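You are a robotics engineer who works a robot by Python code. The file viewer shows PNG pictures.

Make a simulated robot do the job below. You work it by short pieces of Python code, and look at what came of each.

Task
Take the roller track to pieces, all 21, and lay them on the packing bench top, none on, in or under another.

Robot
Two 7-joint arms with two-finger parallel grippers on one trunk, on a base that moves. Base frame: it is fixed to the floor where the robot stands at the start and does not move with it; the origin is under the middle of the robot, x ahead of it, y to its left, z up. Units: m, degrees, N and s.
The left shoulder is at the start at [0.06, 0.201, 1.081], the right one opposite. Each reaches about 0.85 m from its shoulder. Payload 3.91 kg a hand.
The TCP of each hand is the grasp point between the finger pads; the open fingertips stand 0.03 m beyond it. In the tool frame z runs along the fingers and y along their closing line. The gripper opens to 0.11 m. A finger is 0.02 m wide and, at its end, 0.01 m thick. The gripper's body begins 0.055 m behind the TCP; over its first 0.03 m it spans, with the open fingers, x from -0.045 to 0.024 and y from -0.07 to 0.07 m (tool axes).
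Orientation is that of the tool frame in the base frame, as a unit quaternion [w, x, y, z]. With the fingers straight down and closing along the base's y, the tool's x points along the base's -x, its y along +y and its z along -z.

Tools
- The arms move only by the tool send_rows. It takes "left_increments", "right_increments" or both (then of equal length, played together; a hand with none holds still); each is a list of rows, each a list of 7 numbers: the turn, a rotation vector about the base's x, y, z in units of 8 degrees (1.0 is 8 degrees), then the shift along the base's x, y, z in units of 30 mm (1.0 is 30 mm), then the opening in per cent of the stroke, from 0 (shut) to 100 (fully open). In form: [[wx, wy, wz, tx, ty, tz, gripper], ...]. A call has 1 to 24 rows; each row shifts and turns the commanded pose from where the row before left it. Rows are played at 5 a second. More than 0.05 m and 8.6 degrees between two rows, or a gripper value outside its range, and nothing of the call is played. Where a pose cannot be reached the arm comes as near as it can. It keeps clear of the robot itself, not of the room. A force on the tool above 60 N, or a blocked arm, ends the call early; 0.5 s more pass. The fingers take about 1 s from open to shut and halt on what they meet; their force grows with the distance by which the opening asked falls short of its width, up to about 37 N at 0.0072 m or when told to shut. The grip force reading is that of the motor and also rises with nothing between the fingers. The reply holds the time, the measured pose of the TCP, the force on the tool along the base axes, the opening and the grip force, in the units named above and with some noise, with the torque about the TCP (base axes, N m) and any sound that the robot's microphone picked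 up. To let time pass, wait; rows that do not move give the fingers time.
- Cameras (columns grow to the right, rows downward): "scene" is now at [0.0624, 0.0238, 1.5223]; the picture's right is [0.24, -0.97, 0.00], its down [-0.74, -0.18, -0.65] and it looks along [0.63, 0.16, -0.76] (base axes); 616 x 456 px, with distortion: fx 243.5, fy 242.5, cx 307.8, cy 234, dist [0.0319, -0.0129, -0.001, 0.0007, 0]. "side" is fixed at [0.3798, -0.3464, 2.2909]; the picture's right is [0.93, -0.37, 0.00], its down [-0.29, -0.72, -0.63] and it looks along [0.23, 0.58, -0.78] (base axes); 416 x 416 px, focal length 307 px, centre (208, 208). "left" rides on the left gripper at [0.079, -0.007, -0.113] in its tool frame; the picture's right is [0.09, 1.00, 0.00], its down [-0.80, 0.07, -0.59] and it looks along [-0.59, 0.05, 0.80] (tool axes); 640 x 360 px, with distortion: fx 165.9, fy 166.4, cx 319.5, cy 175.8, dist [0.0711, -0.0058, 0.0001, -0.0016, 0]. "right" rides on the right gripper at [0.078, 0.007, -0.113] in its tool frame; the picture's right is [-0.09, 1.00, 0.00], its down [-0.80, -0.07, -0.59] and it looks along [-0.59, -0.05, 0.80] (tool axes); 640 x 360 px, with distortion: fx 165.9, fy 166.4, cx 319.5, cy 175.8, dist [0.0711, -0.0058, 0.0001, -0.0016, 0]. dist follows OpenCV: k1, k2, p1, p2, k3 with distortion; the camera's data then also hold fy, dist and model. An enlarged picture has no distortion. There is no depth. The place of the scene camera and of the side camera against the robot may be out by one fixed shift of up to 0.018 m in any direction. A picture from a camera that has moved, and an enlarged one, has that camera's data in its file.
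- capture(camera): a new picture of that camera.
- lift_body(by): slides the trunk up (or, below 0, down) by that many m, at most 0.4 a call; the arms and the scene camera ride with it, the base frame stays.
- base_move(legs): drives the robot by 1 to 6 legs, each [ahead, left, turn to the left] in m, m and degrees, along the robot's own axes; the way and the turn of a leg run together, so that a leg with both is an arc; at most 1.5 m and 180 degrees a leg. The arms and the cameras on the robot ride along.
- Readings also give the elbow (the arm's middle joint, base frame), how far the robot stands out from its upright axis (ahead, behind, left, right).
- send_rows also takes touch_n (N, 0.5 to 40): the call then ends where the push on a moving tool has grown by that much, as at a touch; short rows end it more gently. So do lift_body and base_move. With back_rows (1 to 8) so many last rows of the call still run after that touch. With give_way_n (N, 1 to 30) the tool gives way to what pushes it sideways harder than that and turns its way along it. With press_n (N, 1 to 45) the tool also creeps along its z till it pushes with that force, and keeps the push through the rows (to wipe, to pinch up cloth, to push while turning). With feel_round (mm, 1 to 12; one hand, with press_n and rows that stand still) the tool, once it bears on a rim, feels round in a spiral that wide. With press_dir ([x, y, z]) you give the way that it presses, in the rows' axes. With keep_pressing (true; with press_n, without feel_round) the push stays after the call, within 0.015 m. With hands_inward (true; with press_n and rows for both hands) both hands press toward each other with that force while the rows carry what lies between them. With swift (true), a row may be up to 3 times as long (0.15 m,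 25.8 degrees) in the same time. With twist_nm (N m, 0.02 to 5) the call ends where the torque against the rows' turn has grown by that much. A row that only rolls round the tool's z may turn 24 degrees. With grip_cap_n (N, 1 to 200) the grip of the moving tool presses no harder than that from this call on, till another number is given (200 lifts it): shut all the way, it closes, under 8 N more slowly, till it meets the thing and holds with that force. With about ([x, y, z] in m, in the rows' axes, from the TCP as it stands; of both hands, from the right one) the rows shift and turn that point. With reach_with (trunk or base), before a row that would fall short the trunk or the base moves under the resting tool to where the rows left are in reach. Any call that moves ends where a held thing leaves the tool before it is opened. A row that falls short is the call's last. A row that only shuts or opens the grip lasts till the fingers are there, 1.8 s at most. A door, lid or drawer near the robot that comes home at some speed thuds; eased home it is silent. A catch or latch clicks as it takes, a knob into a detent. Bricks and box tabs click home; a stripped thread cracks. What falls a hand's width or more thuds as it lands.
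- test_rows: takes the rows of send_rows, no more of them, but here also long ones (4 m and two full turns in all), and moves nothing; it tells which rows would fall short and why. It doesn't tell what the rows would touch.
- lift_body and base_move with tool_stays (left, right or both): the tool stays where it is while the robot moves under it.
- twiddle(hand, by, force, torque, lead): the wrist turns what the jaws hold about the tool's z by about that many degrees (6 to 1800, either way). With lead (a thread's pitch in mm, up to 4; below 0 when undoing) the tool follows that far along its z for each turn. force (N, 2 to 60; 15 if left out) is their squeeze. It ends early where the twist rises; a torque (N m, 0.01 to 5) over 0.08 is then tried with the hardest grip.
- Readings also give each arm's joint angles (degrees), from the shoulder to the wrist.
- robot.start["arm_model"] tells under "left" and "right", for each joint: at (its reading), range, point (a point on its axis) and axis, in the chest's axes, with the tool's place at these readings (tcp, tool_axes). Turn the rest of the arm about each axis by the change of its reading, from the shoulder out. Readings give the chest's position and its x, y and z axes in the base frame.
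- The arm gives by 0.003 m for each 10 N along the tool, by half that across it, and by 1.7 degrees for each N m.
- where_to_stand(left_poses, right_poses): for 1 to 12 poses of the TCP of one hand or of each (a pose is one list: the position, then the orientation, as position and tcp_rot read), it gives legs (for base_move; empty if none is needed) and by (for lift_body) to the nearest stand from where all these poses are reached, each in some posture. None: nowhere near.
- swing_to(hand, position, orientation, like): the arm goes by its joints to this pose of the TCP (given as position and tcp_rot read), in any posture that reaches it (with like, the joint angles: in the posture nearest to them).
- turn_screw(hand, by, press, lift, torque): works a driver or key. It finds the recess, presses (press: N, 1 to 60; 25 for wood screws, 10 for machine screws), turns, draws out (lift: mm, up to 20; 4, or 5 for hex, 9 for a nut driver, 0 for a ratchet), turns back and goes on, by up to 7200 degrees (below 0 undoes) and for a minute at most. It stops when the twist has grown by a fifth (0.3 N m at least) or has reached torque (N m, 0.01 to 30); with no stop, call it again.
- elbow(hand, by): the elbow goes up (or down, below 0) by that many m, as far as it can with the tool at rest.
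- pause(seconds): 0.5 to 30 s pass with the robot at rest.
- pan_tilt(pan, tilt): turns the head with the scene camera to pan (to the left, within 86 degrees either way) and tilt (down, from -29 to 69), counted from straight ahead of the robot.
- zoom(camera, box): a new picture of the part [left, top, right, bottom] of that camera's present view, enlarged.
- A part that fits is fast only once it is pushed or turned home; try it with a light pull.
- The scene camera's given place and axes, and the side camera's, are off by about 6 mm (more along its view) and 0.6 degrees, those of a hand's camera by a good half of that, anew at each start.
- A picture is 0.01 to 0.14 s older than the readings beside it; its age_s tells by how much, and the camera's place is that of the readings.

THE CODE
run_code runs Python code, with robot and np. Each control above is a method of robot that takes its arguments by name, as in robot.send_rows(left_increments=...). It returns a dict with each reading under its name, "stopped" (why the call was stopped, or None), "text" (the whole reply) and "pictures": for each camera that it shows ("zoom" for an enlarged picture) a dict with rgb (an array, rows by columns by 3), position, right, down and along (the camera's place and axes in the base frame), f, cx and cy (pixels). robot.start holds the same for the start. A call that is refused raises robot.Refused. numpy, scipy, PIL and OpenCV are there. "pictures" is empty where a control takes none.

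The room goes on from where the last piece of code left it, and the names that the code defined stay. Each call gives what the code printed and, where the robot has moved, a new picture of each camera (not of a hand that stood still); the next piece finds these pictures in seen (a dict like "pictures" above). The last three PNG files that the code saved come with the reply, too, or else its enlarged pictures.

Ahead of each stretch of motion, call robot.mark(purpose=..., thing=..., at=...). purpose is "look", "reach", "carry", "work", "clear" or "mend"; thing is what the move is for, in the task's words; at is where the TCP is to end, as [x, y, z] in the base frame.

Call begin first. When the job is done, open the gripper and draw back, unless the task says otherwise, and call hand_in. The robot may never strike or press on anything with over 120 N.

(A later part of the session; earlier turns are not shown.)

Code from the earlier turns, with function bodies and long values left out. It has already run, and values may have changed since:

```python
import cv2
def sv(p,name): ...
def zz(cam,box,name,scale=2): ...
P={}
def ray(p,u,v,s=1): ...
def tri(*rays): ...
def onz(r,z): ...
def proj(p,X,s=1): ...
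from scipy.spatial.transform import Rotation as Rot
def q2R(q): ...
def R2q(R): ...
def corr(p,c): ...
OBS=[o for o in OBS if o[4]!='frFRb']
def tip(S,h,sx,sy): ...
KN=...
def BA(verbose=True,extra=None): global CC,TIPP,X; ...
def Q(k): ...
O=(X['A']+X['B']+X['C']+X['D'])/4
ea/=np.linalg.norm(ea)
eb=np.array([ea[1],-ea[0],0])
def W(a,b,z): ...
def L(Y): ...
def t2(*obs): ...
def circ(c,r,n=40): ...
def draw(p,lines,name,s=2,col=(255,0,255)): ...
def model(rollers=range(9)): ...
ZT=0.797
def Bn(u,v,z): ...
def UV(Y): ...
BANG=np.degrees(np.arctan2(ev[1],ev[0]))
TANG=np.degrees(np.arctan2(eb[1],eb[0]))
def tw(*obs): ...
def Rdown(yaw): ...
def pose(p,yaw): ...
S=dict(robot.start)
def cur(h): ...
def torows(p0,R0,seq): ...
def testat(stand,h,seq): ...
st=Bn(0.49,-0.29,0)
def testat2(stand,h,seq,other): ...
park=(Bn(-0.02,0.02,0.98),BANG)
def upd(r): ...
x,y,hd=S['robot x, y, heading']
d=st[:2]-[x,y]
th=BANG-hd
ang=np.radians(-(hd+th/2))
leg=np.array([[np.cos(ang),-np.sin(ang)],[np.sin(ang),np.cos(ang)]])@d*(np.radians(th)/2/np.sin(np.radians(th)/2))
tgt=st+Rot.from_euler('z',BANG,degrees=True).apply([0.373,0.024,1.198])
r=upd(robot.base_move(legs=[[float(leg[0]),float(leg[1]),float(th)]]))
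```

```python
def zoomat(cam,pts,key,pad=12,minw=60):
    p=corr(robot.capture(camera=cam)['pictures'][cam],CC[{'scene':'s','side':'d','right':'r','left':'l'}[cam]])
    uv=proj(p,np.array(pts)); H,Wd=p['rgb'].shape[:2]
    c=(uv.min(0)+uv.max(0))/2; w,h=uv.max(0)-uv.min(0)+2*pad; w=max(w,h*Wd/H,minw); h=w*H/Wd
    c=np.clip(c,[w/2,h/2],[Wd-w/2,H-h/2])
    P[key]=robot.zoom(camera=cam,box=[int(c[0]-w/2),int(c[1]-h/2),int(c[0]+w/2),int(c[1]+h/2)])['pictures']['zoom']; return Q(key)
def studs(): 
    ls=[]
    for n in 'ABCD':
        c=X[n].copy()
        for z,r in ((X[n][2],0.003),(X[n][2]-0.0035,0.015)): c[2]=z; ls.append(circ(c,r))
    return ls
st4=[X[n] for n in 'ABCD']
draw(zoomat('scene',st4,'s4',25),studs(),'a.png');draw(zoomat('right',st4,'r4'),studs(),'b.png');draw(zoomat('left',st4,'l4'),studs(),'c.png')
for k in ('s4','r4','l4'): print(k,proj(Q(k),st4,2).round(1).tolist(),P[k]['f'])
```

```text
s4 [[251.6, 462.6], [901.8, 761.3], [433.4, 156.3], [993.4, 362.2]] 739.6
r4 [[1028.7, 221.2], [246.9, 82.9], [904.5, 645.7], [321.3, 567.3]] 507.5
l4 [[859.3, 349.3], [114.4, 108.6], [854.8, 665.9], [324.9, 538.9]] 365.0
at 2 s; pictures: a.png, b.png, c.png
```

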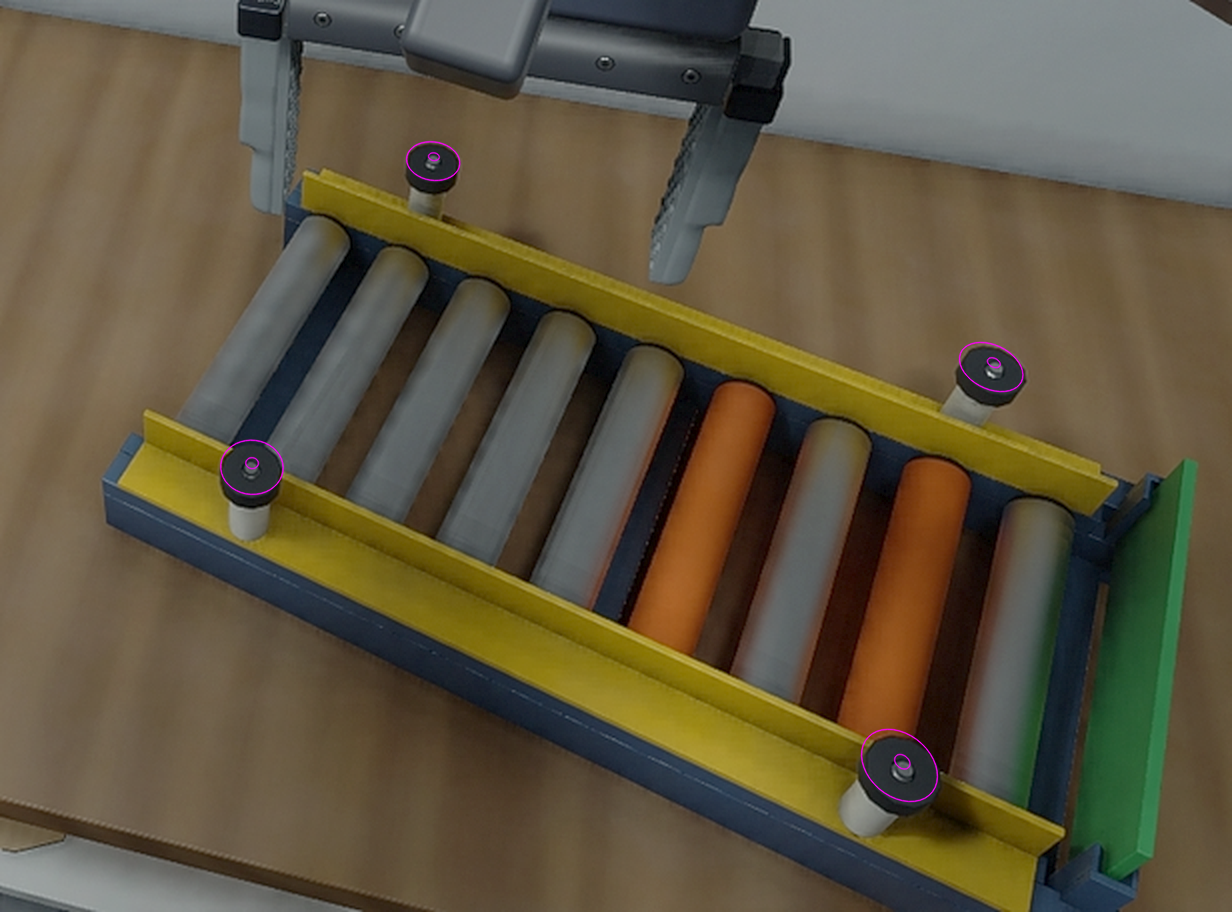

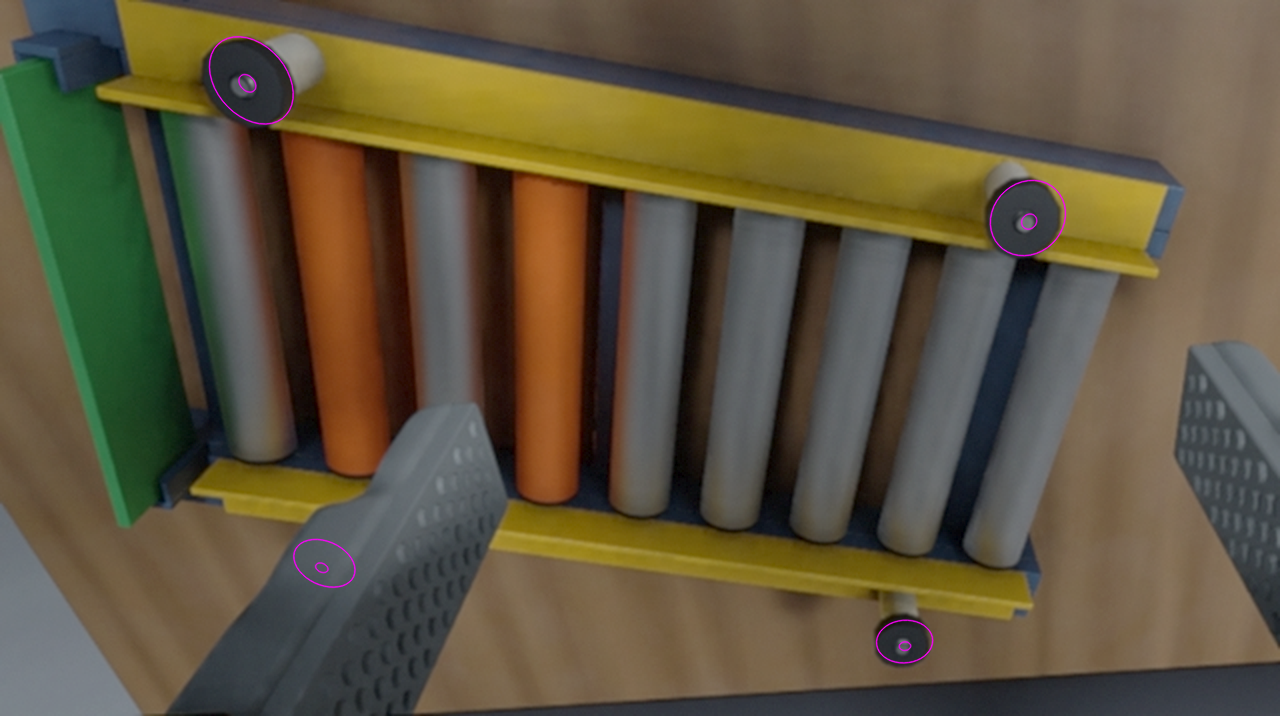

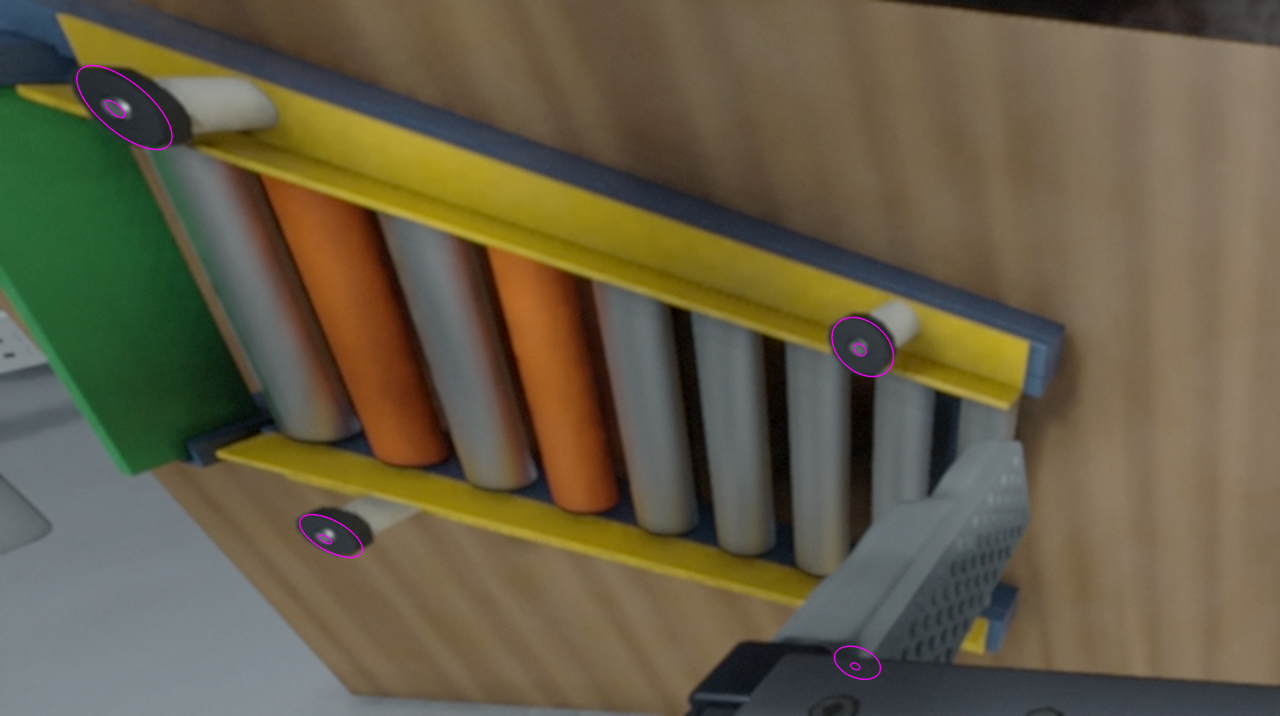

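```python
OBS+=[('s4',251,466,2,'A'),('s4',904,769,2,'B'),('s4',432,159,2,'C'),('s4',995,367,2,'D'),
('r4',1025,223,2,'A'),('r4',241,85,2,'B'),('r4',903,648,2,'C'),('l4',858,349,2,'A'),('l4',114,107,2,'B'),('l4',324,538,2,'D'),
('s4',103,482,2,'frNLt'),('r4',1184,188,2,'frNLt'),('l4',1064,326,2,'frNLt'),('s4',106,523,2,'frNLb'),('r4',1160,161,2,'frNLb')]
def refit():
    global O,ea,eb,TANG,ZT
    BA(False)
    O=(X['A']+X['B']+X['C']+X['D'])/4; O[2]=0
    ea=(X['A']-X['B']+X['C']-X['D']); ea[2]=0; ea/=np.linalg.norm(ea); eb=np.array([ea[1],-ea[0],0]); TANG=np.degrees(np.arctan2(eb[1],eb[0])); ZT=X['bNR'][2]
    print(O,TANG,ZT,[(n,X[n].round(4).tolist()) for n in 'ABCD'])
refit()
from scipy.spatial.transform import Slerp
def plan(h,wps,acc=0.45,start=None):
    """wps: dicts p, R(optional), g (opening on the way to it), v (speed on the way to it), r (corner radius at it)"""
    p0,R0=start or cur(h)
    pts=[p0]+[np.array(w['p'],float) for w in wps]; Rs=[R0]
    for w in wps: Rs.append(w.get('R',Rs[-1]))
    n=len(wps); Ls=[np.linalg.norm(pts[i+1]-pts[i]) for i in range(n)]
    rad=[0]+[min(wps[i].get('r',0.02),Ls[i]*(0.5 if i>0 else 1),Ls[i+1]*(0.5 if i<n-2 else 1)) for i in range(n-1)]+[0]
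    D=[];T=[]
    for i in range(n):
        a=rad[i]/max(Ls[i],1e-9); b=1-rad[i+1]/max(Ls[i],1e-9)
        for t in np.linspace(a,b,60): D.append(pts[i]+t*(pts[i+1]-pts[i])); T.append(i+t)
        if i<n-1 and rad[i+1]>0:
            c=rad[i+1]/Ls[i+1]; A_=D[-1]; C_=pts[i+1]+c*(pts[i+2]-pts[i+1])
            for t in np.linspace(0,1,30)[1:-1]:
                D.append((1-t)**2*A_+2*t*(1-t)*pts[i+1]+t*t*C_); T.append((1-t)**2*(i+b)+2*t*(1-t)*(i+1)+t*t*(i+1+c))
    D=np.array(D);T=np.clip(np.array(T),0,n)
    sl=Slerp(np.arange(n+1),Rot.from_matrix(np.array(Rs))); RR=sl(T)
    ds=np.linalg.norm(np.diff(D,axis=0),axis=1); da=np.degrees((RR[1:]*RR[:-1].inv()).magnitude())
    ds=np.maximum(np.maximum(ds,da*0.0056),1e-7)
    seg=np.minimum(T.astype(int),n-1); v=np.array([wps[i].get('v',0.22) for i in seg]); v[0]=min(v[0],0.03); v[-1]=min(v[-1],0.02)
    for i in range(1,len(v)): v[i]=min(v[i],np.sqrt(v[i-1]**2+2*acc*ds[i-1]))
    for i in range(len(v)-2,-1,-1): v[i]=min(v[i],np.sqrt(v[i+1]**2+2*acc*ds[i]))
    tt=np.r_[0,np.cumsum(ds/((v[1:]+v[:-1])/2))]; N=int(np.ceil(tt[-1]/0.2)); out=[]; gs=[]; g=G[h]
    for w in wps: g=w.get('g',g); gs.append(g)
    for t in np.linspace(0,tt[-1],N+1)[1:]:
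        Tk=min(np.interp(t,tt,T),n)
        out.append((np.array([np.interp(t,tt,D[:,j]) for j in range(3)]),sl(Tk).as_matrix(),gs[min(int(Tk-1e-6),n-1)]))
    return out
G={'left':0.11,'right':0.11}
def brief(r,hs):
    for h in hs: print(h,'t',r['clock'],'p',r[h+'_position'],'L',L(r[h+'_position']),'F',r[h+'_force'],'T',r[h+'_torque'],'w',r[h+'_width'],'ff',r[h+'_finger_force'],'q',r[h+'_joint angles'])
    ex=[l for l in r['text'].split('\n') if l.split(':')[0] not in robot.start]
    if r['stopped'] or ex: print('  >>',r['stopped'],ex)
def play(h,seq,**kw):
    rows=torows(*cur(h),seq); k=int(np.ceil(len(rows)/24)); m=int(np.ceil(len(rows)/k))
    for i in range(0,len(rows),m):
        r=upd(robot.send_rows(**{h+'_increments':rows[i:i+m]},**kw))
        if r['stopped']: break
    G[h]=seq[-1][2]; brief(r,[h]); return r
def mark(purpose,thing,at): robot.mark(purpose=purpose,thing=thing,at=[round(float(x),4) for x in at])
def up(p,z): return np.array([p[0],p[1],z])
RT=Rdown(TANG); RB=Rdown(BANG)
seq=plan('right',[dict(p=up(X['B'],1.0),R=RT,g=0.046,r=0.05),dict(p=up(X['B'],0.945))])
print(len(seq),robot.test_rows(right_increments=torows(*cur('right'),seq))['text'])
mark('reach','near right nut',up(X['B'],0.92))
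r=play('right',seq); print(r['text'])
```

```text
s4 frNLt [ 0.7 -5.8]
l4 frNLt [-16.8  20.1]
cost 62.043214180512194 101 [0.0095 0.0303 0.0007]
s [ 0.18 -0.41  0.47] [-0.0062 -0.0016  0.0099]
d [ 0.4  -0.12  0.04] [ 0.005  -0.0023  0.0063]
r [-0.14 -0.44 -0.04] [-0.0022  0.0007 -0.001 ]
l [0.04 0.06 0.1 ] [ 0.0013  0.0027 -0.0045]
[0.68132865 0.30696059 0.        ] -2.1169362839337063 0.7990848093557344 [('A', [0.5739, 0.4614, 0.9029]), ('B', [0.5626, 0.1606, 0.903]), ('C', [0.7999, 0.4533, 0.9029]), ('D', [0.789, 0.1526, 0.9029])]
10 every row is in reach
right t 5.4 p [0.562, 0.1582, 0.9448] L [-0.1531 -0.1138  0.9448] F [-0.5, 0.5, 0.2] T [0.0, 0.0, -0.01] w 0.0457 ff 0.0 q [-25.1, 21.1, -22.0, 124.8, -20.2, 38.6, 35.0]
  >> None ["right joints allow a turn about the tool's z of: [220.0, -230.0]"]
clock: 5.4
left_position: [0.473, 0.6556, 1.1661]
left_tcp_rot: [-0.001, -0.109, 0.994, -0.001]
left_force: [0.1, 0.6, -0.1]
left_torque: [0.0, 0.02, 0.01]
left_width: 0.11
left_finger_force: 0.1
left_joint angles: [0.2, 1.0, 0.1, 94.3, -20.1, 84.9, 1.7]
left_elbow: [0.1649, 0.5943, 1.4001]
right_position: [0.562, 0.1582, 0.9448]
right_tcp_rot: [0.002, 0.017, 1.0, -0.002]
right_force: [-0.5, 0.5, 0.2]
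right_torque: [0.0, 0.0, -0.01]
right_width: 0.0457
right_finger_force: 0.0
right_joint angles: [-25.1, 21.1, -22.0, 124.8, -20.2, 38.6, 35.0]
right_elbow: [0.3939, 0.052, 1.3912]
right joints allow a turn about the tool's z of: [220.0, -230.0]
trunk travel left (down, up): [-0.525, 0.065]
robot x, y, heading: [0.172, 0.273, 12.4]
stands out: [0.423, 0.287, 0.378, 0.319]
chest position: [0.1731, 0.2723, 1.08]
chest axes: [[0.9762, 0.2167, -0.0013], [-0.2167, 0.9762, -0.0003], [0.0012, 0.0006, 1.0]]
head pan, tilt: [14.1, 49.3]
at 5 s; pictures: scene, right, side
```

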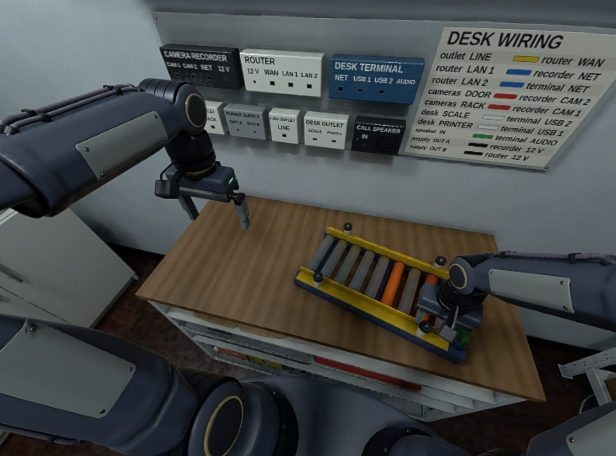

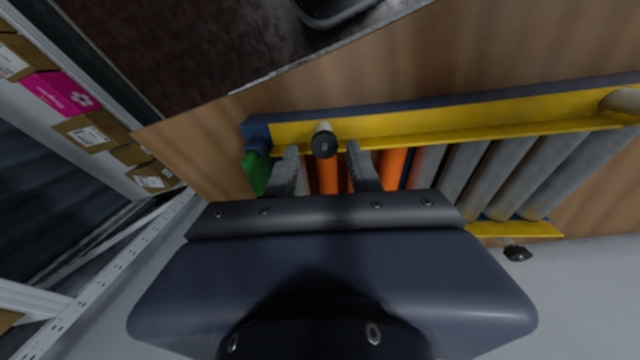

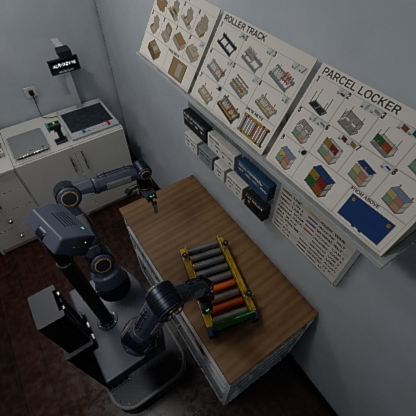

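```python
OBS=[o if o!=('l4',1064,326,2,'frNLt') else ('l4',1064,326,2,'frNLb') for o in OBS]
refit()
def tips(h):
    p,R=cur(h); w=S[h+'_width']/2+TIPP[2]
    return [[p+R@[sx*TIPP[0],sy*w,TIPP[1]] for sx in (1,-1)] for sy in (1,-1)]
q=zoomat('right',[X['B']]+sum(tips('right'),[]),'r5',20); draw(q,studs()+tips('right'),'a.png')
print(proj(q,X['B'],2),proj(q,sum(tips('right'),[]),2))
q=zoomat('scene',[X['B']],'s5',20); draw(q,studs()+tips('right'),'b.png');print(proj(q,X['B'],2),proj(q,sum(tips('right'),[]),2))
S5=dict(S)
```

```text
s4 frNLt [ 1.8 -6.2]
cost 32.093045625142324 101 [0.0095 0.0303 0.0007]
s [ 0.24 -0.37  0.47] [-0.0066 -0.0011  0.0099]
d [ 0.4  -0.07  0.07] [ 0.0042 -0.0023  0.0064]
r [-0.18 -0.46 -0.03] [-0.0022  0.0006 -0.0012]
l [0.02 0.05 0.12] [ 0.0014  0.0026 -0.0046]
[0.68150027 0.30684345 0.        ] -2.170919660427061 0.7999389188879794 [('A', [0.5741, 0.4613, 0.9031]), ('B', [0.5626, 0.1605, 0.9031]), ('C', [0.8003, 0.4531, 0.9031]), ('D', [0.789, 0.1524, 0.9031])]
[[680.74278228 305.02018166]] [[933.08719571 237.68359245]
 [933.18477515 440.64794934]
 [358.11465008 285.04319107]
 [395.80002102 481.55257933]]
[[628.13185805 469.02720024]] [[465.34826918 424.85005709]
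 [499.26745837 289.81121114]
 [871.67266503 610.75063873]
 [899.0687493  468.90742033]]
at 5 s; pictures: a.png, b.png
```

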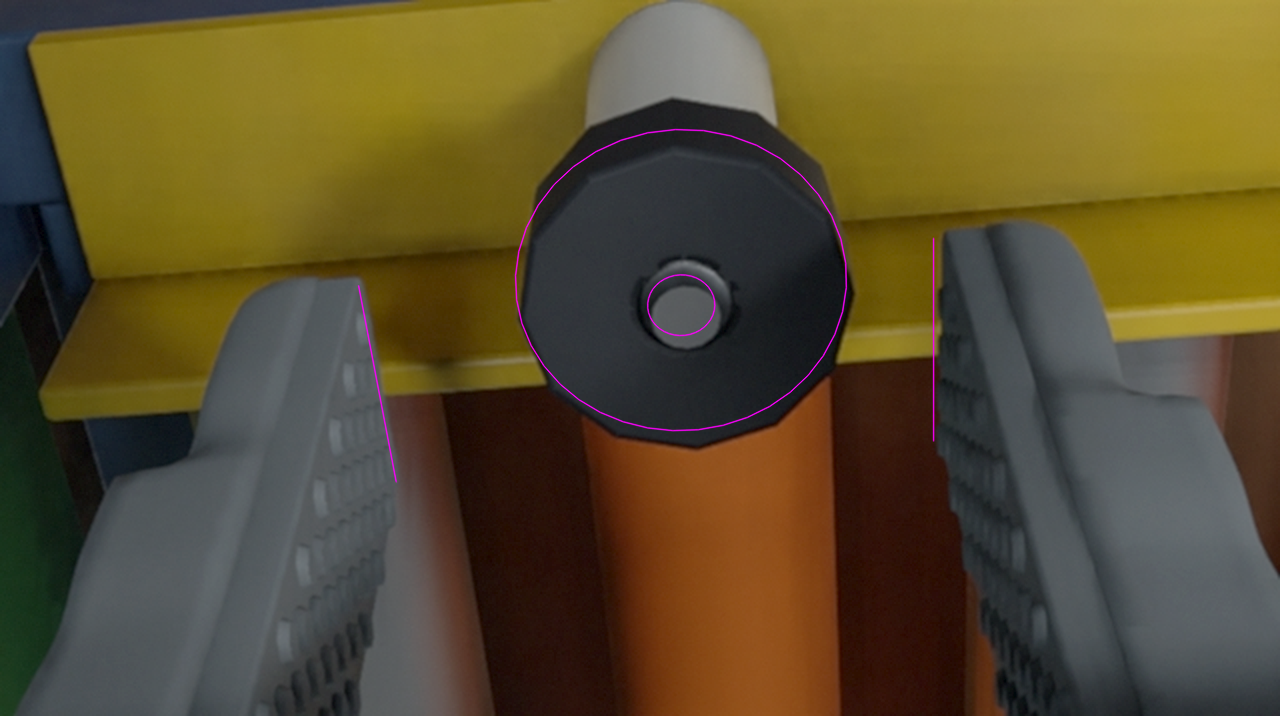

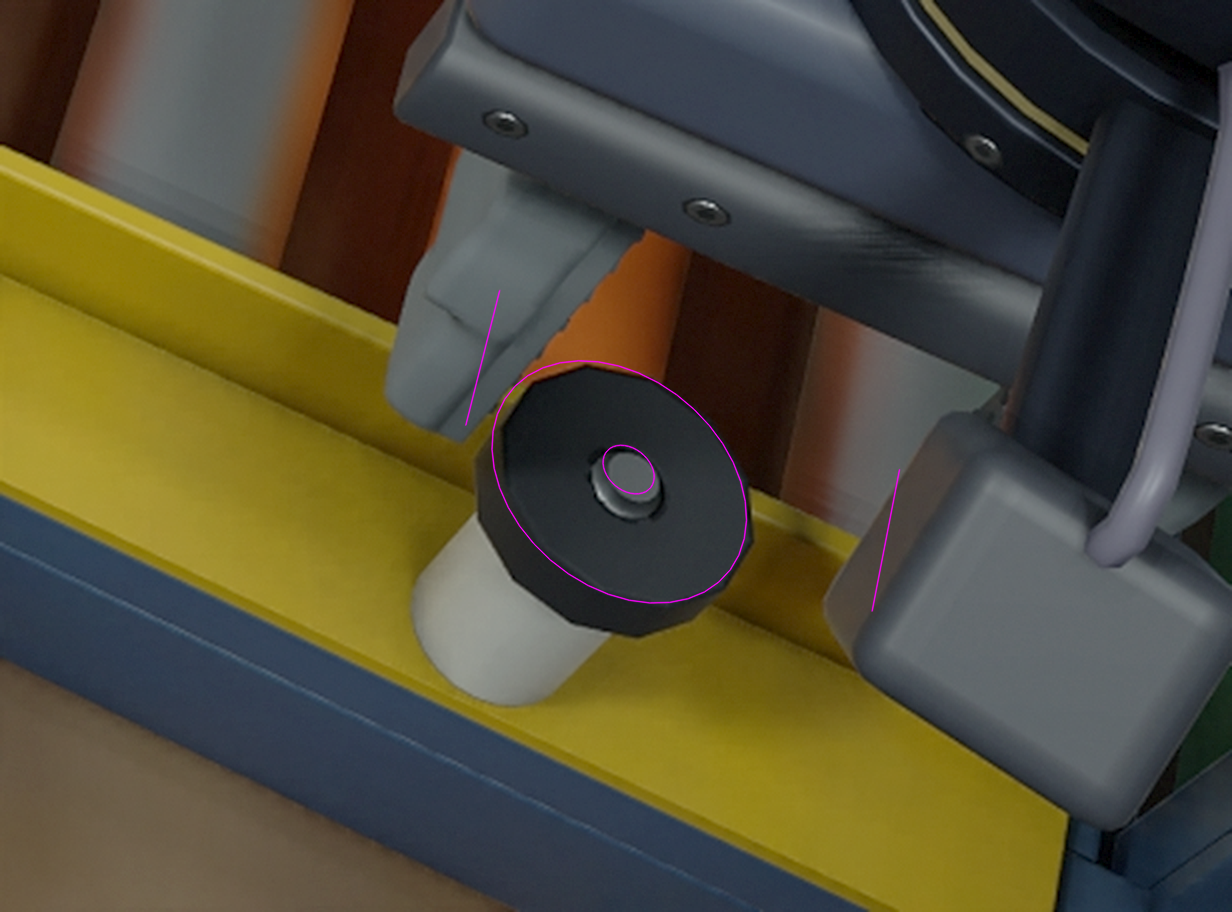

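```python
OBS+=[('r5',683,314,2,'B'),('s5',631,472,2,'B')]
KN+=[('r5',944,232,2,tip(S5,'right',1,1)),('r5',359,280,2,tip(S5,'right',1,-1)),('s5',463,441,2,tip(S5,'right',1,1))]
refit()
q=Q('r5')
ls=[circ(up(X['B'],X['B'][2]-dz),0.015) for dz in (0.002,0.012)]
draw(q,ls+tips('right'),'a.png');draw(Q('s5'),ls+tips('right'),'b.png')
print(X['frNLt'],X['flNR'],X['railNL'])
```

```text
s4 frNLt [ 1.8 -5.8]
cost 35.70286440576194 111 [0.0097 0.0303 0.0008]
s [ 0.42 -0.37  0.38] [-0.0066  0.0003  0.01  ]
d [ 0.42 -0.02 -0.04] [ 0.0028 -0.0028  0.0055]
r [-0.33 -0.43 -0.05] [-0.0024  0.0003 -0.0014]
l [-0.12  0.05  0.06] [ 0.0014  0.0023 -0.005 ]
[0.68238321 0.30706141 0.        ] -2.132802385955997 0.800633461671761 [('A', [0.5747, 0.4614, 0.9037]), ('B', [0.5635, 0.1605, 0.9037]), ('C', [0.8013, 0.4536, 0.9038]), ('D', [0.7901, 0.1527, 0.9038])]
[0.56673053 0.54032714 0.84734073] [0.54996765 0.09083855 0.85265564] [0.59568775 0.52951557 0.87838688]
at 5 s; pictures: a.png, b.png
```

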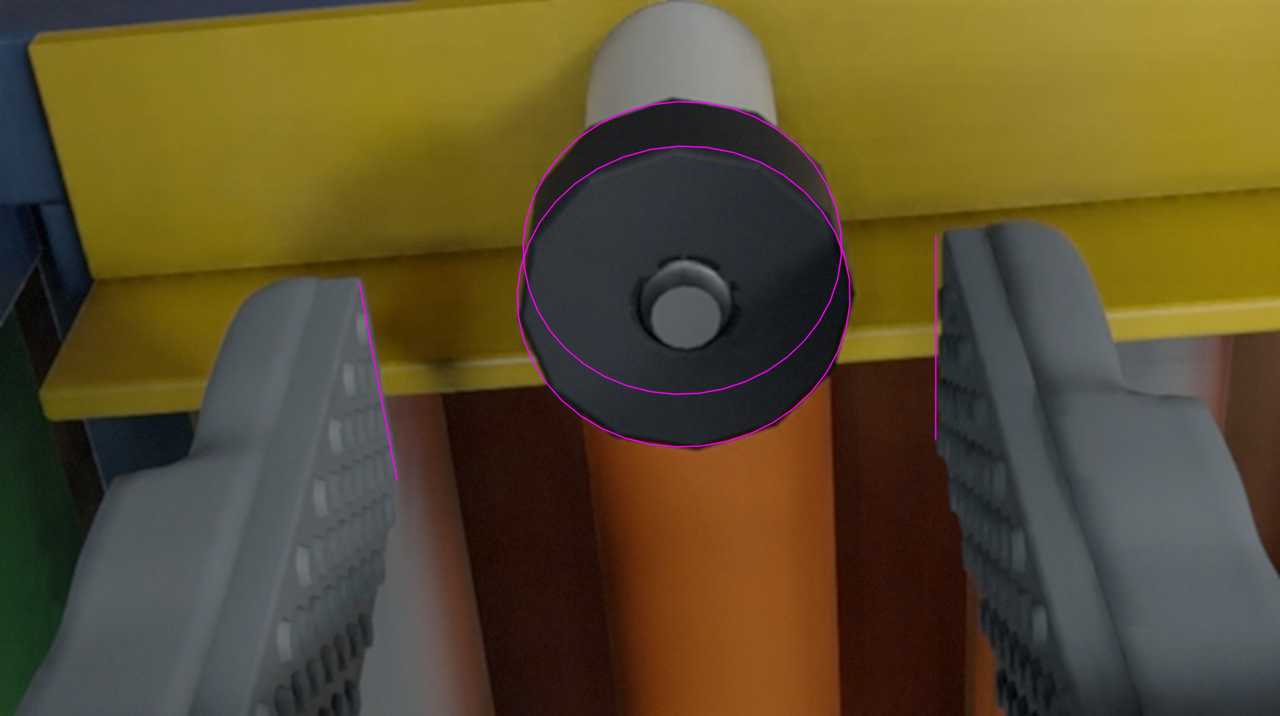

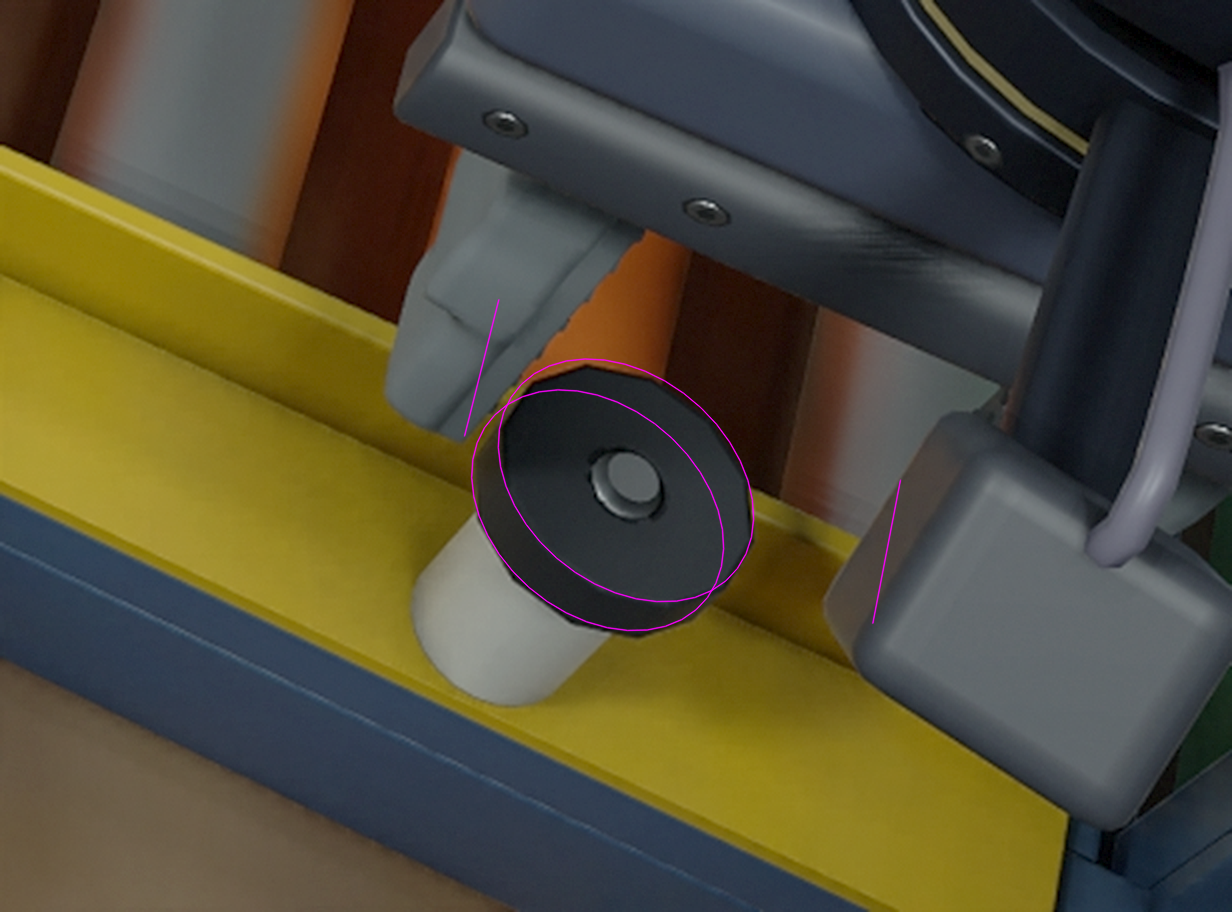

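```python
ZN=0.9212
mark('reach','near right nut',up(X['B'],ZN))
r=play('right',plan('right',[dict(p=up(X['B'],ZN),R=RT,v=0.06)]))
mark('work','near right nut',up(X['B'],ZN+0.003))
r=upd(robot.twiddle(hand='right',by=-720,lead=-1.25)); brief(r,['right']); print(r['right_tcp_rot'])
q=zoomat('right',[X['B']]+sum(tips('right'),[]),'r6',20); draw(q,[circ(up(X['B'],X['B'][2]-dz),0.015) for dz in (0.002,0.012)],'a.png')
```

```text
right t 6.4 p [0.5618, 0.1608, 0.9216] L [-0.1506 -0.1151  0.9216] F [0.0, -1.0, -0.3] T [-0.03, -0.01, 0.0] w 0.0457 ff 0.0 q [-23.1, 25.4, -21.6, 125.3, -19.5, 33.6, 34.4]
  >> None ["right joints allow a turn about the tool's z of: [220.0, -240.0]"]
right t 56.2 p [0.5618, 0.1609, 0.9246] L [-0.1505 -0.1151  0.9246] F [-0.4, 0.3, -0.7] T [-0.02, 0.0, -0.02] w 0.0452 ff 0.1 q [11.8, 24.7, 19.9, 125.2, -44.0, 43.3, -122.8]
  >> None ['left_mean force: [0.12, 0.07, 0.03]', 'right_mean force: [-0.12, 0.07, -0.47]', 'fingers rolled: -720.0', 'strokes: 5']
[0.004, 1.0, -0.02, 0.0]
at 56 s; pictures: scene, right, side, a.png
```

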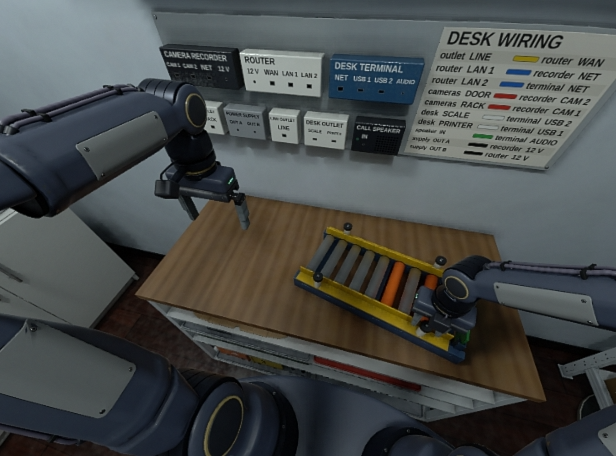

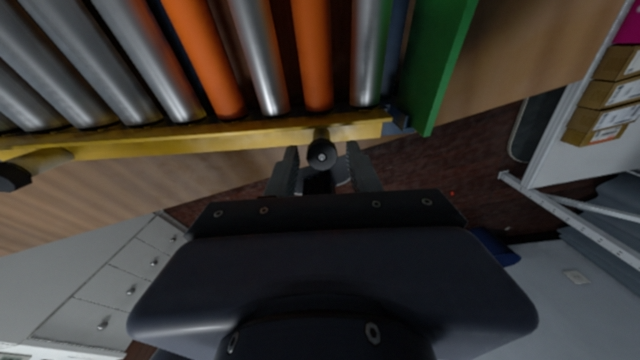

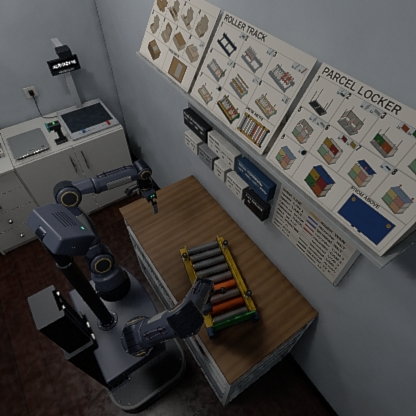

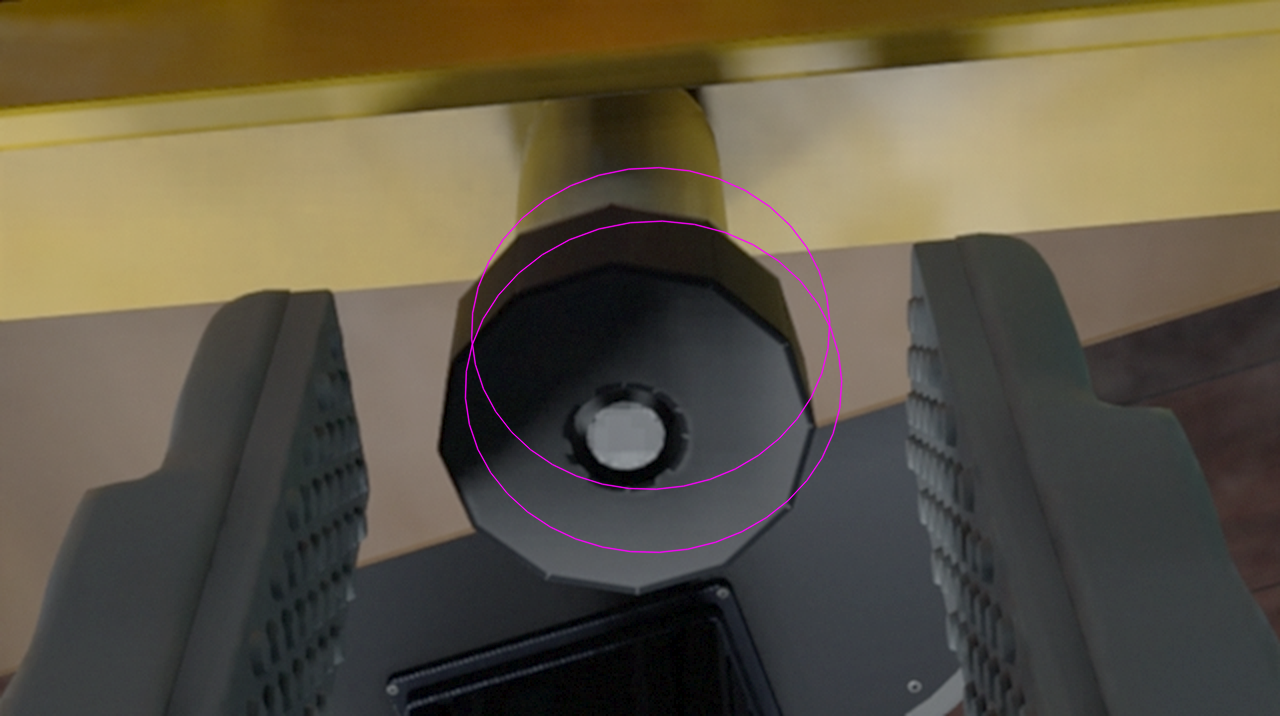

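```python
P['d7']=robot.zoom(camera='side',box=[170,230,240,300])['pictures']['zoom']
def shift(k0,k1,box):
    a=cv2.cvtColor(P[k0]['rgb'],cv2.COLOR_RGB2GRAY).astype(np.float32); b=cv2.cvtColor(P[k1]['rgb'],cv2.COLOR_RGB2GRAY).astype(np.float32)
    x0,y0,x1,y1=box; win=cv2.createHanningWindow((x1-x0,y1-y0),cv2.CV_32F)
    return cv2.phaseCorrelate(a[y0:y1,x0:x1],b[y0:y1,x0:x1],win)
print(shift('d1','d7',(40,80,140,200)),shift('d1','d7',(260,20,370,130)))
P['d8']=robot.zoom(camera='side',box=[195,270,265,340])['pictures']['zoom']
print(shift('d2','d8',(270,100,400,330)))
draw(Q('d8'),studs(),'a.png')
q=zoomat('scene',st4,'s7',25); draw(q,studs()+tips('right'),'b.png')
print(L(onz(ray(Q('r6'),625,436,2),X['B'][2])))
```

```text
((-0.042063736100104165, 0.06796750016696507), 0.955902863184611) ((-0.029760299730071438, -0.038927606549741256), 0.9928929495811463)
((0.36979396037337153, 0.026836305362451185), 0.9499719101705669)
[-0.1485 -0.1156  0.9037]
at 56 s; pictures: a.png, b.png
```

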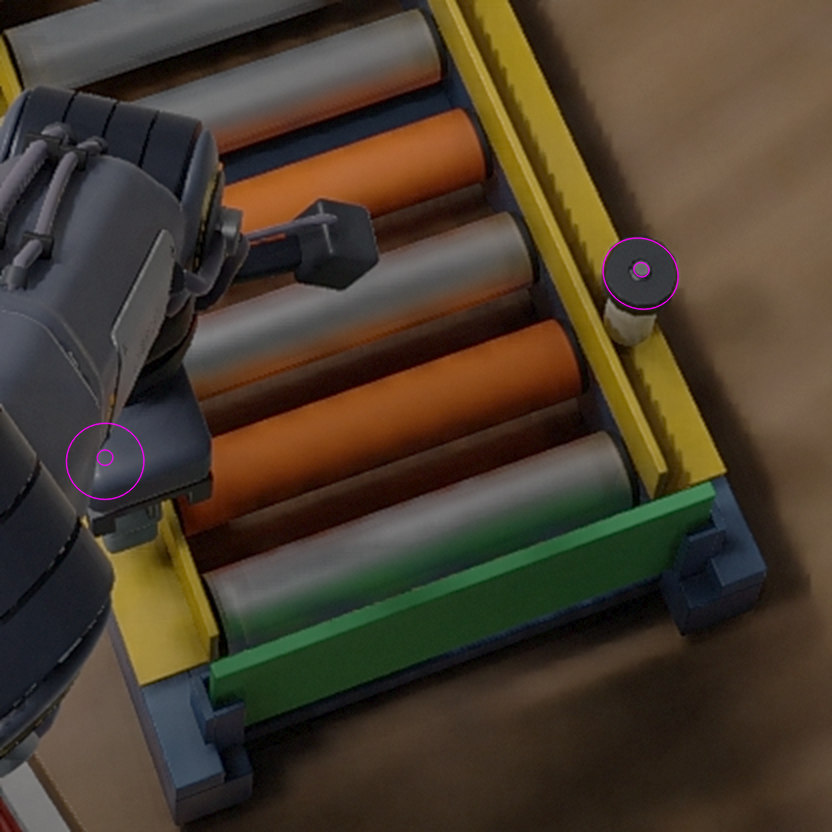

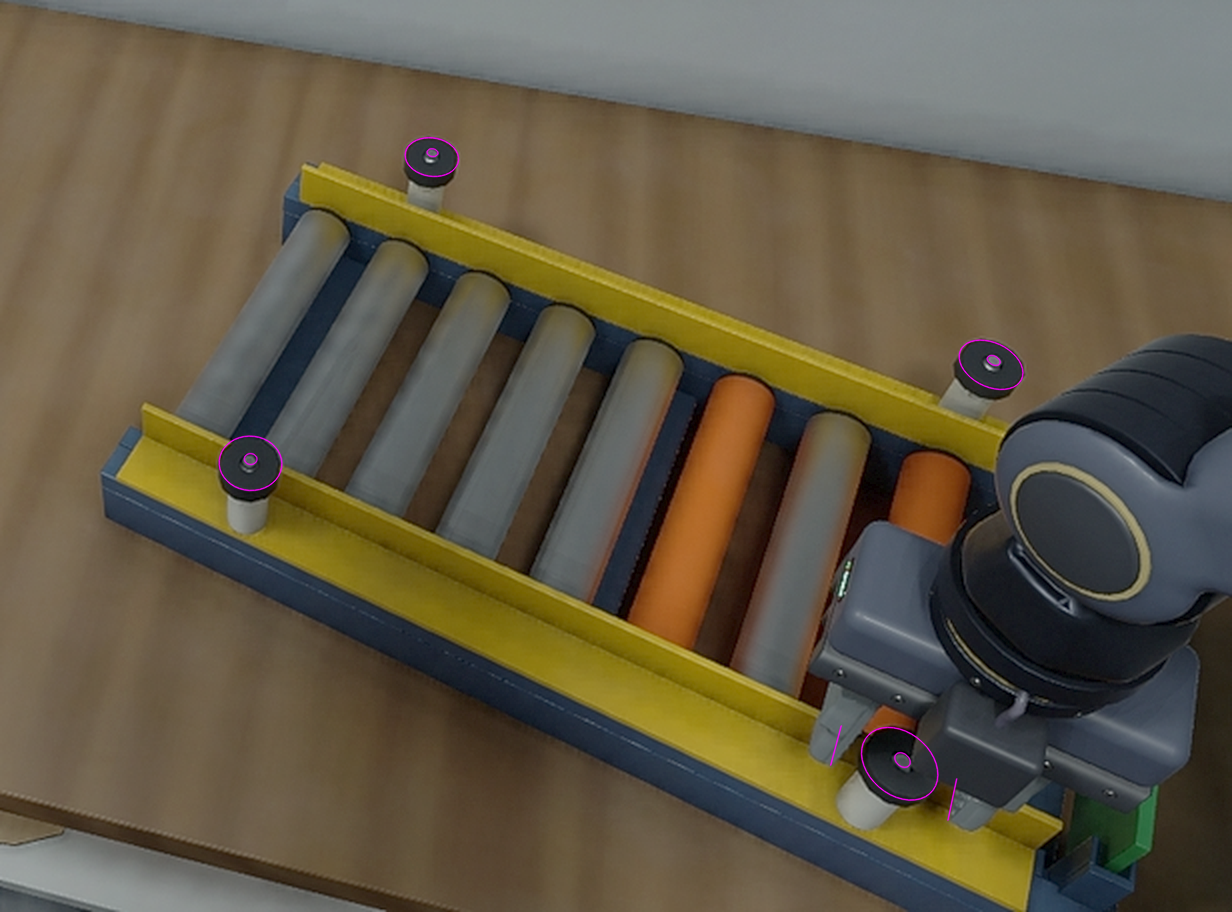

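```python
OBS+=[('r6',625,436,2,'B')]
KN+=[('r6',913,243,2,tip(S,'right',1,1)),('r6',330,291,2,tip(S,'right',1,-1))]
refit()
mark('work','near right nut',up(X['B'],0.932))
r=upd(robot.twiddle(hand='right',by=-1800,lead=-1.25)); brief(r,['right']); print(r['right_tcp_rot'])
q=zoomat('right',[X['B']]+sum(tips('right'),[]),'r7',20); draw(q,[circ(up(X['B'],X['B'][2]-dz+0.00875),0.015) for dz in (0.002,0.012)],'a.png')
```

```text
s4 frNLt [ 1.3 -5.8]
r5 tip 1 1 [-19.6   4.7]
r5 tip 1 -1 [-13.9   3.9]
cost 50.47245592657167 117 [0.0097 0.0304 0.0011]
s [ 0.47 -0.52  0.39] [-0.0052  0.001   0.0101]
d [ 0.45 -0.04 -0.05] [ 0.0018 -0.0029  0.0063]
r [-0.34 -0.43 -0.06] [-0.0014  0.0003 -0.0027]
l [-0.09  0.12  0.06] [ 0.0013  0.0025 -0.0063]
[0.68107956 0.3079561  0.        ] -2.1267940620431505 0.8023798827531752 [('A', [0.5736, 0.4618, 0.9053]), ('B', [0.5624, 0.1617, 0.9054]), ('C', [0.7997, 0.4543, 0.9054]), ('D', [0.7886, 0.154, 0.9053])]
right t 112.3 p [0.562, 0.1611, 0.9342] L [-0.1512 -0.1135  0.9342] F [-0.1, 0.6, -0.1] T [0.03, 0.01, -0.02] w 0.0292 ff 12.8 q [18.3, 24.2, 28.2, 125.3, -46.5, 46.1, -160.9]
  >> it has come off its thread and is still held ['fingers rolled: -760.0', 'strokes: 5']
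[0.005, 0.945, 0.327, 0.004]
at 112 s; pictures: scene, right, side, a.png
```

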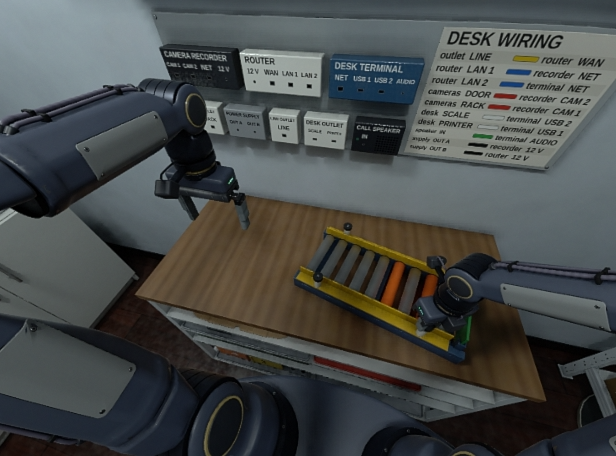

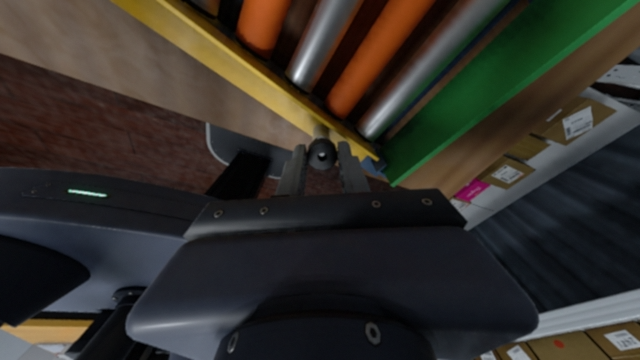

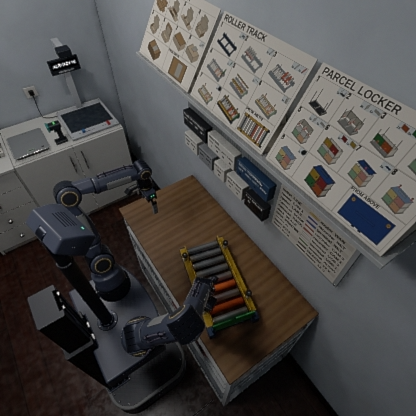

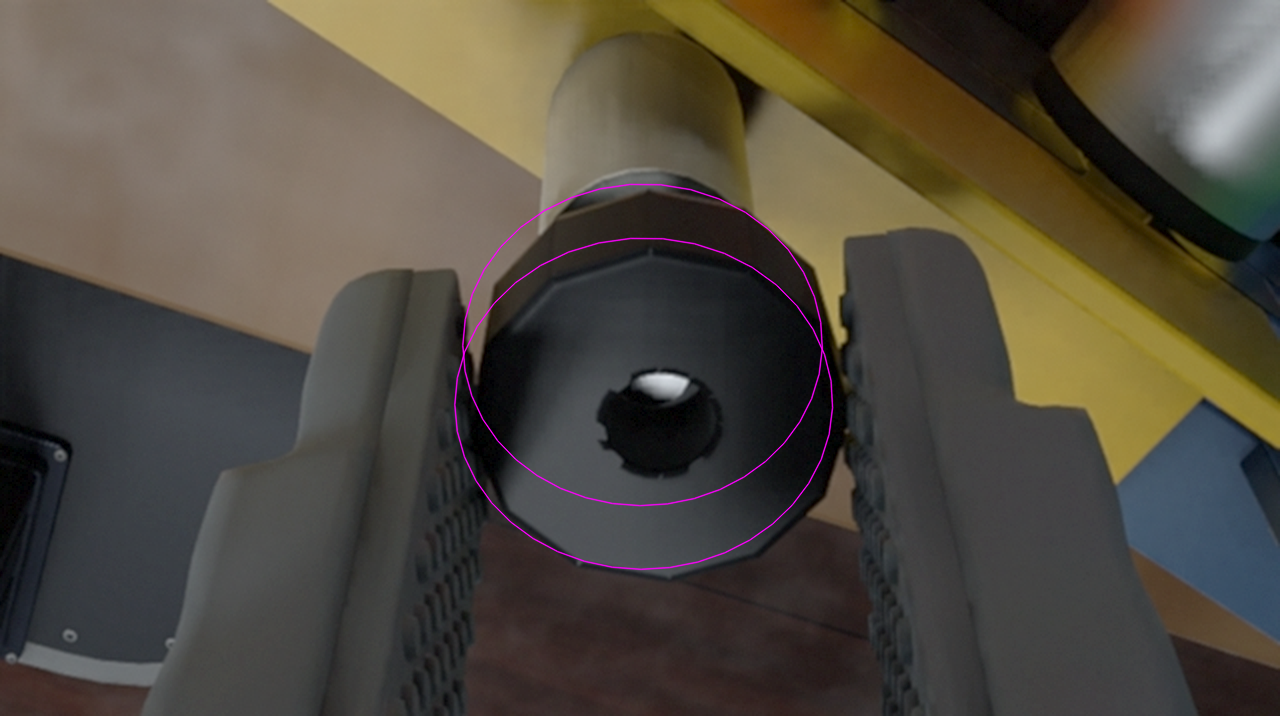

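```python
OBS=[o for o in OBS if o[0]!='r6']; KN=[o for o in KN if o[0]!='r6']; refit()
def yaw(h):
    R=cur(h)[1]; return np.degrees(np.arctan2(-R[1,0],-R[0,0]))
p,R=cur('right'); G['right']=0
pl=Bn(0.42,0.042,0.8305)
mark('carry','near right nut',pl)
r=play('right',plan('right',[dict(p=up(p,0.962),r=0.012,v=0.08),dict(p=W(-0.10,-0.165,0.95),R=Rdown(205),r=0.03),dict(p=up(pl,0.90),R=Rdown(187),r=0.03),dict(p=up(pl,0.837),v=0.12)]))
r=play('right',plan('right',[dict(p=up(pl,0.826),v=0.012)]),touch_n=2.5)
```

```text
s4 frNLt [ 1.8 -5.8]
cost 35.70286440576194 111 [0.0097 0.0303 0.0008]
s [ 0.42 -0.37  0.38] [-0.0066  0.0003  0.01  ]
d [ 0.42 -0.02 -0.04] [ 0.0028 -0.0028  0.0055]
r [-0.33 -0.43 -0.05] [-0.0024  0.0003 -0.0014]
l [-0.12  0.05  0.06] [ 0.0014  0.0023 -0.005 ]
[0.68238321 0.30706141 0.        ] -2.132802385955997 0.800633461671761 [('A', [0.5747, 0.4614, 0.9037]), ('B', [0.5635, 0.1605, 0.9037]), ('C', [0.8013, 0.4536, 0.9038]), ('D', [0.7901, 0.1527, 0.9038])]
right t 114.8 p [0.514, 0.2706, 0.8384] L [-0.0427 -0.1669  0.8384] F [1.5, -0.3, 0.9] T [0.01, 0.0, -0.02] w 0.0287 ff 35.2 q [-10.9, 47.8, 11.9, 125.0, -64.4, 31.3, -92.8]
  >> None ["right joints allow a turn about the tool's z of: [360.0, -90.0]"]
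right t 115.8 p [0.5129, 0.2708, 0.8362] L [-0.0425 -0.168   0.8362] F [-0.9, -1.4, 4.3] T [-0.07, -0.03, -0.03] w 0.0287 ff 35.3 q [-11.1, 48.2, 11.6, 125.0, -64.8, 30.9, -92.4]
  >> stopped in row 3 (right hand): the force on the tool changed by as much as was asked; the commanded pose now lies on the row's line, as far along as the tool got ["right joints allow a turn about the tool's z of: [360.0, -90.0]", "stopped in row 3 (right hand): the force on the tool changed by as much as was asked; the commanded pose now lies on the row's line, as far along as the tool got"]
at 116 s; pictures: scene, right, side
```

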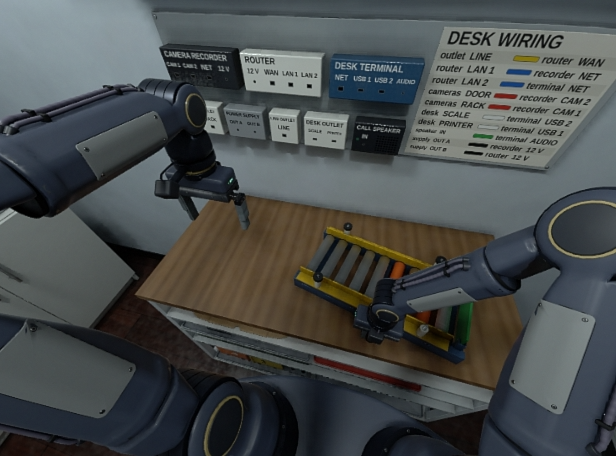

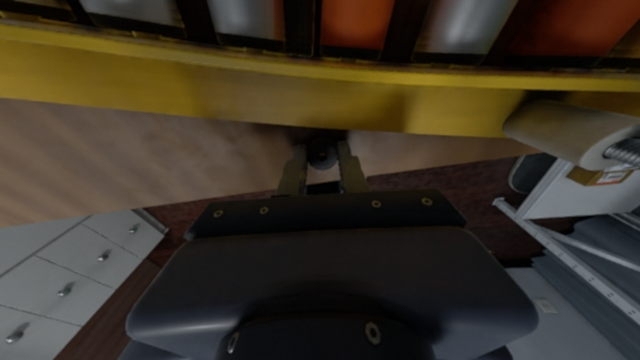

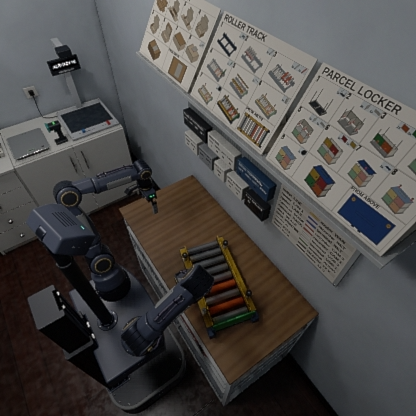

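```python
p,R=cur('right'); print(S['right_tcp_rot'],R[:,2])
ls=[circ(up(p,z),0.015) for z in (0.8006,0.8106)]
q=zoomat('right',[up(p,0.805)]+sum(tips('right'),[]),'r8',20); draw(q,ls+tips('right'),'a.png')
q=zoomat('scene',[up(p,0.805)],'s8',20); draw(q,ls+tips('right'),'b.png')
q=zoomat('left',[up(p,0.805),X['B']],'l8',20); draw(q,ls+tips('right'),'c.png')
```

```text
[0.001, 0.998, 0.062, 0.002] [ 0.00411661 -0.00174826 -0.99999   ]
at 116 s; pictures: a.png, b.png, c.png
```

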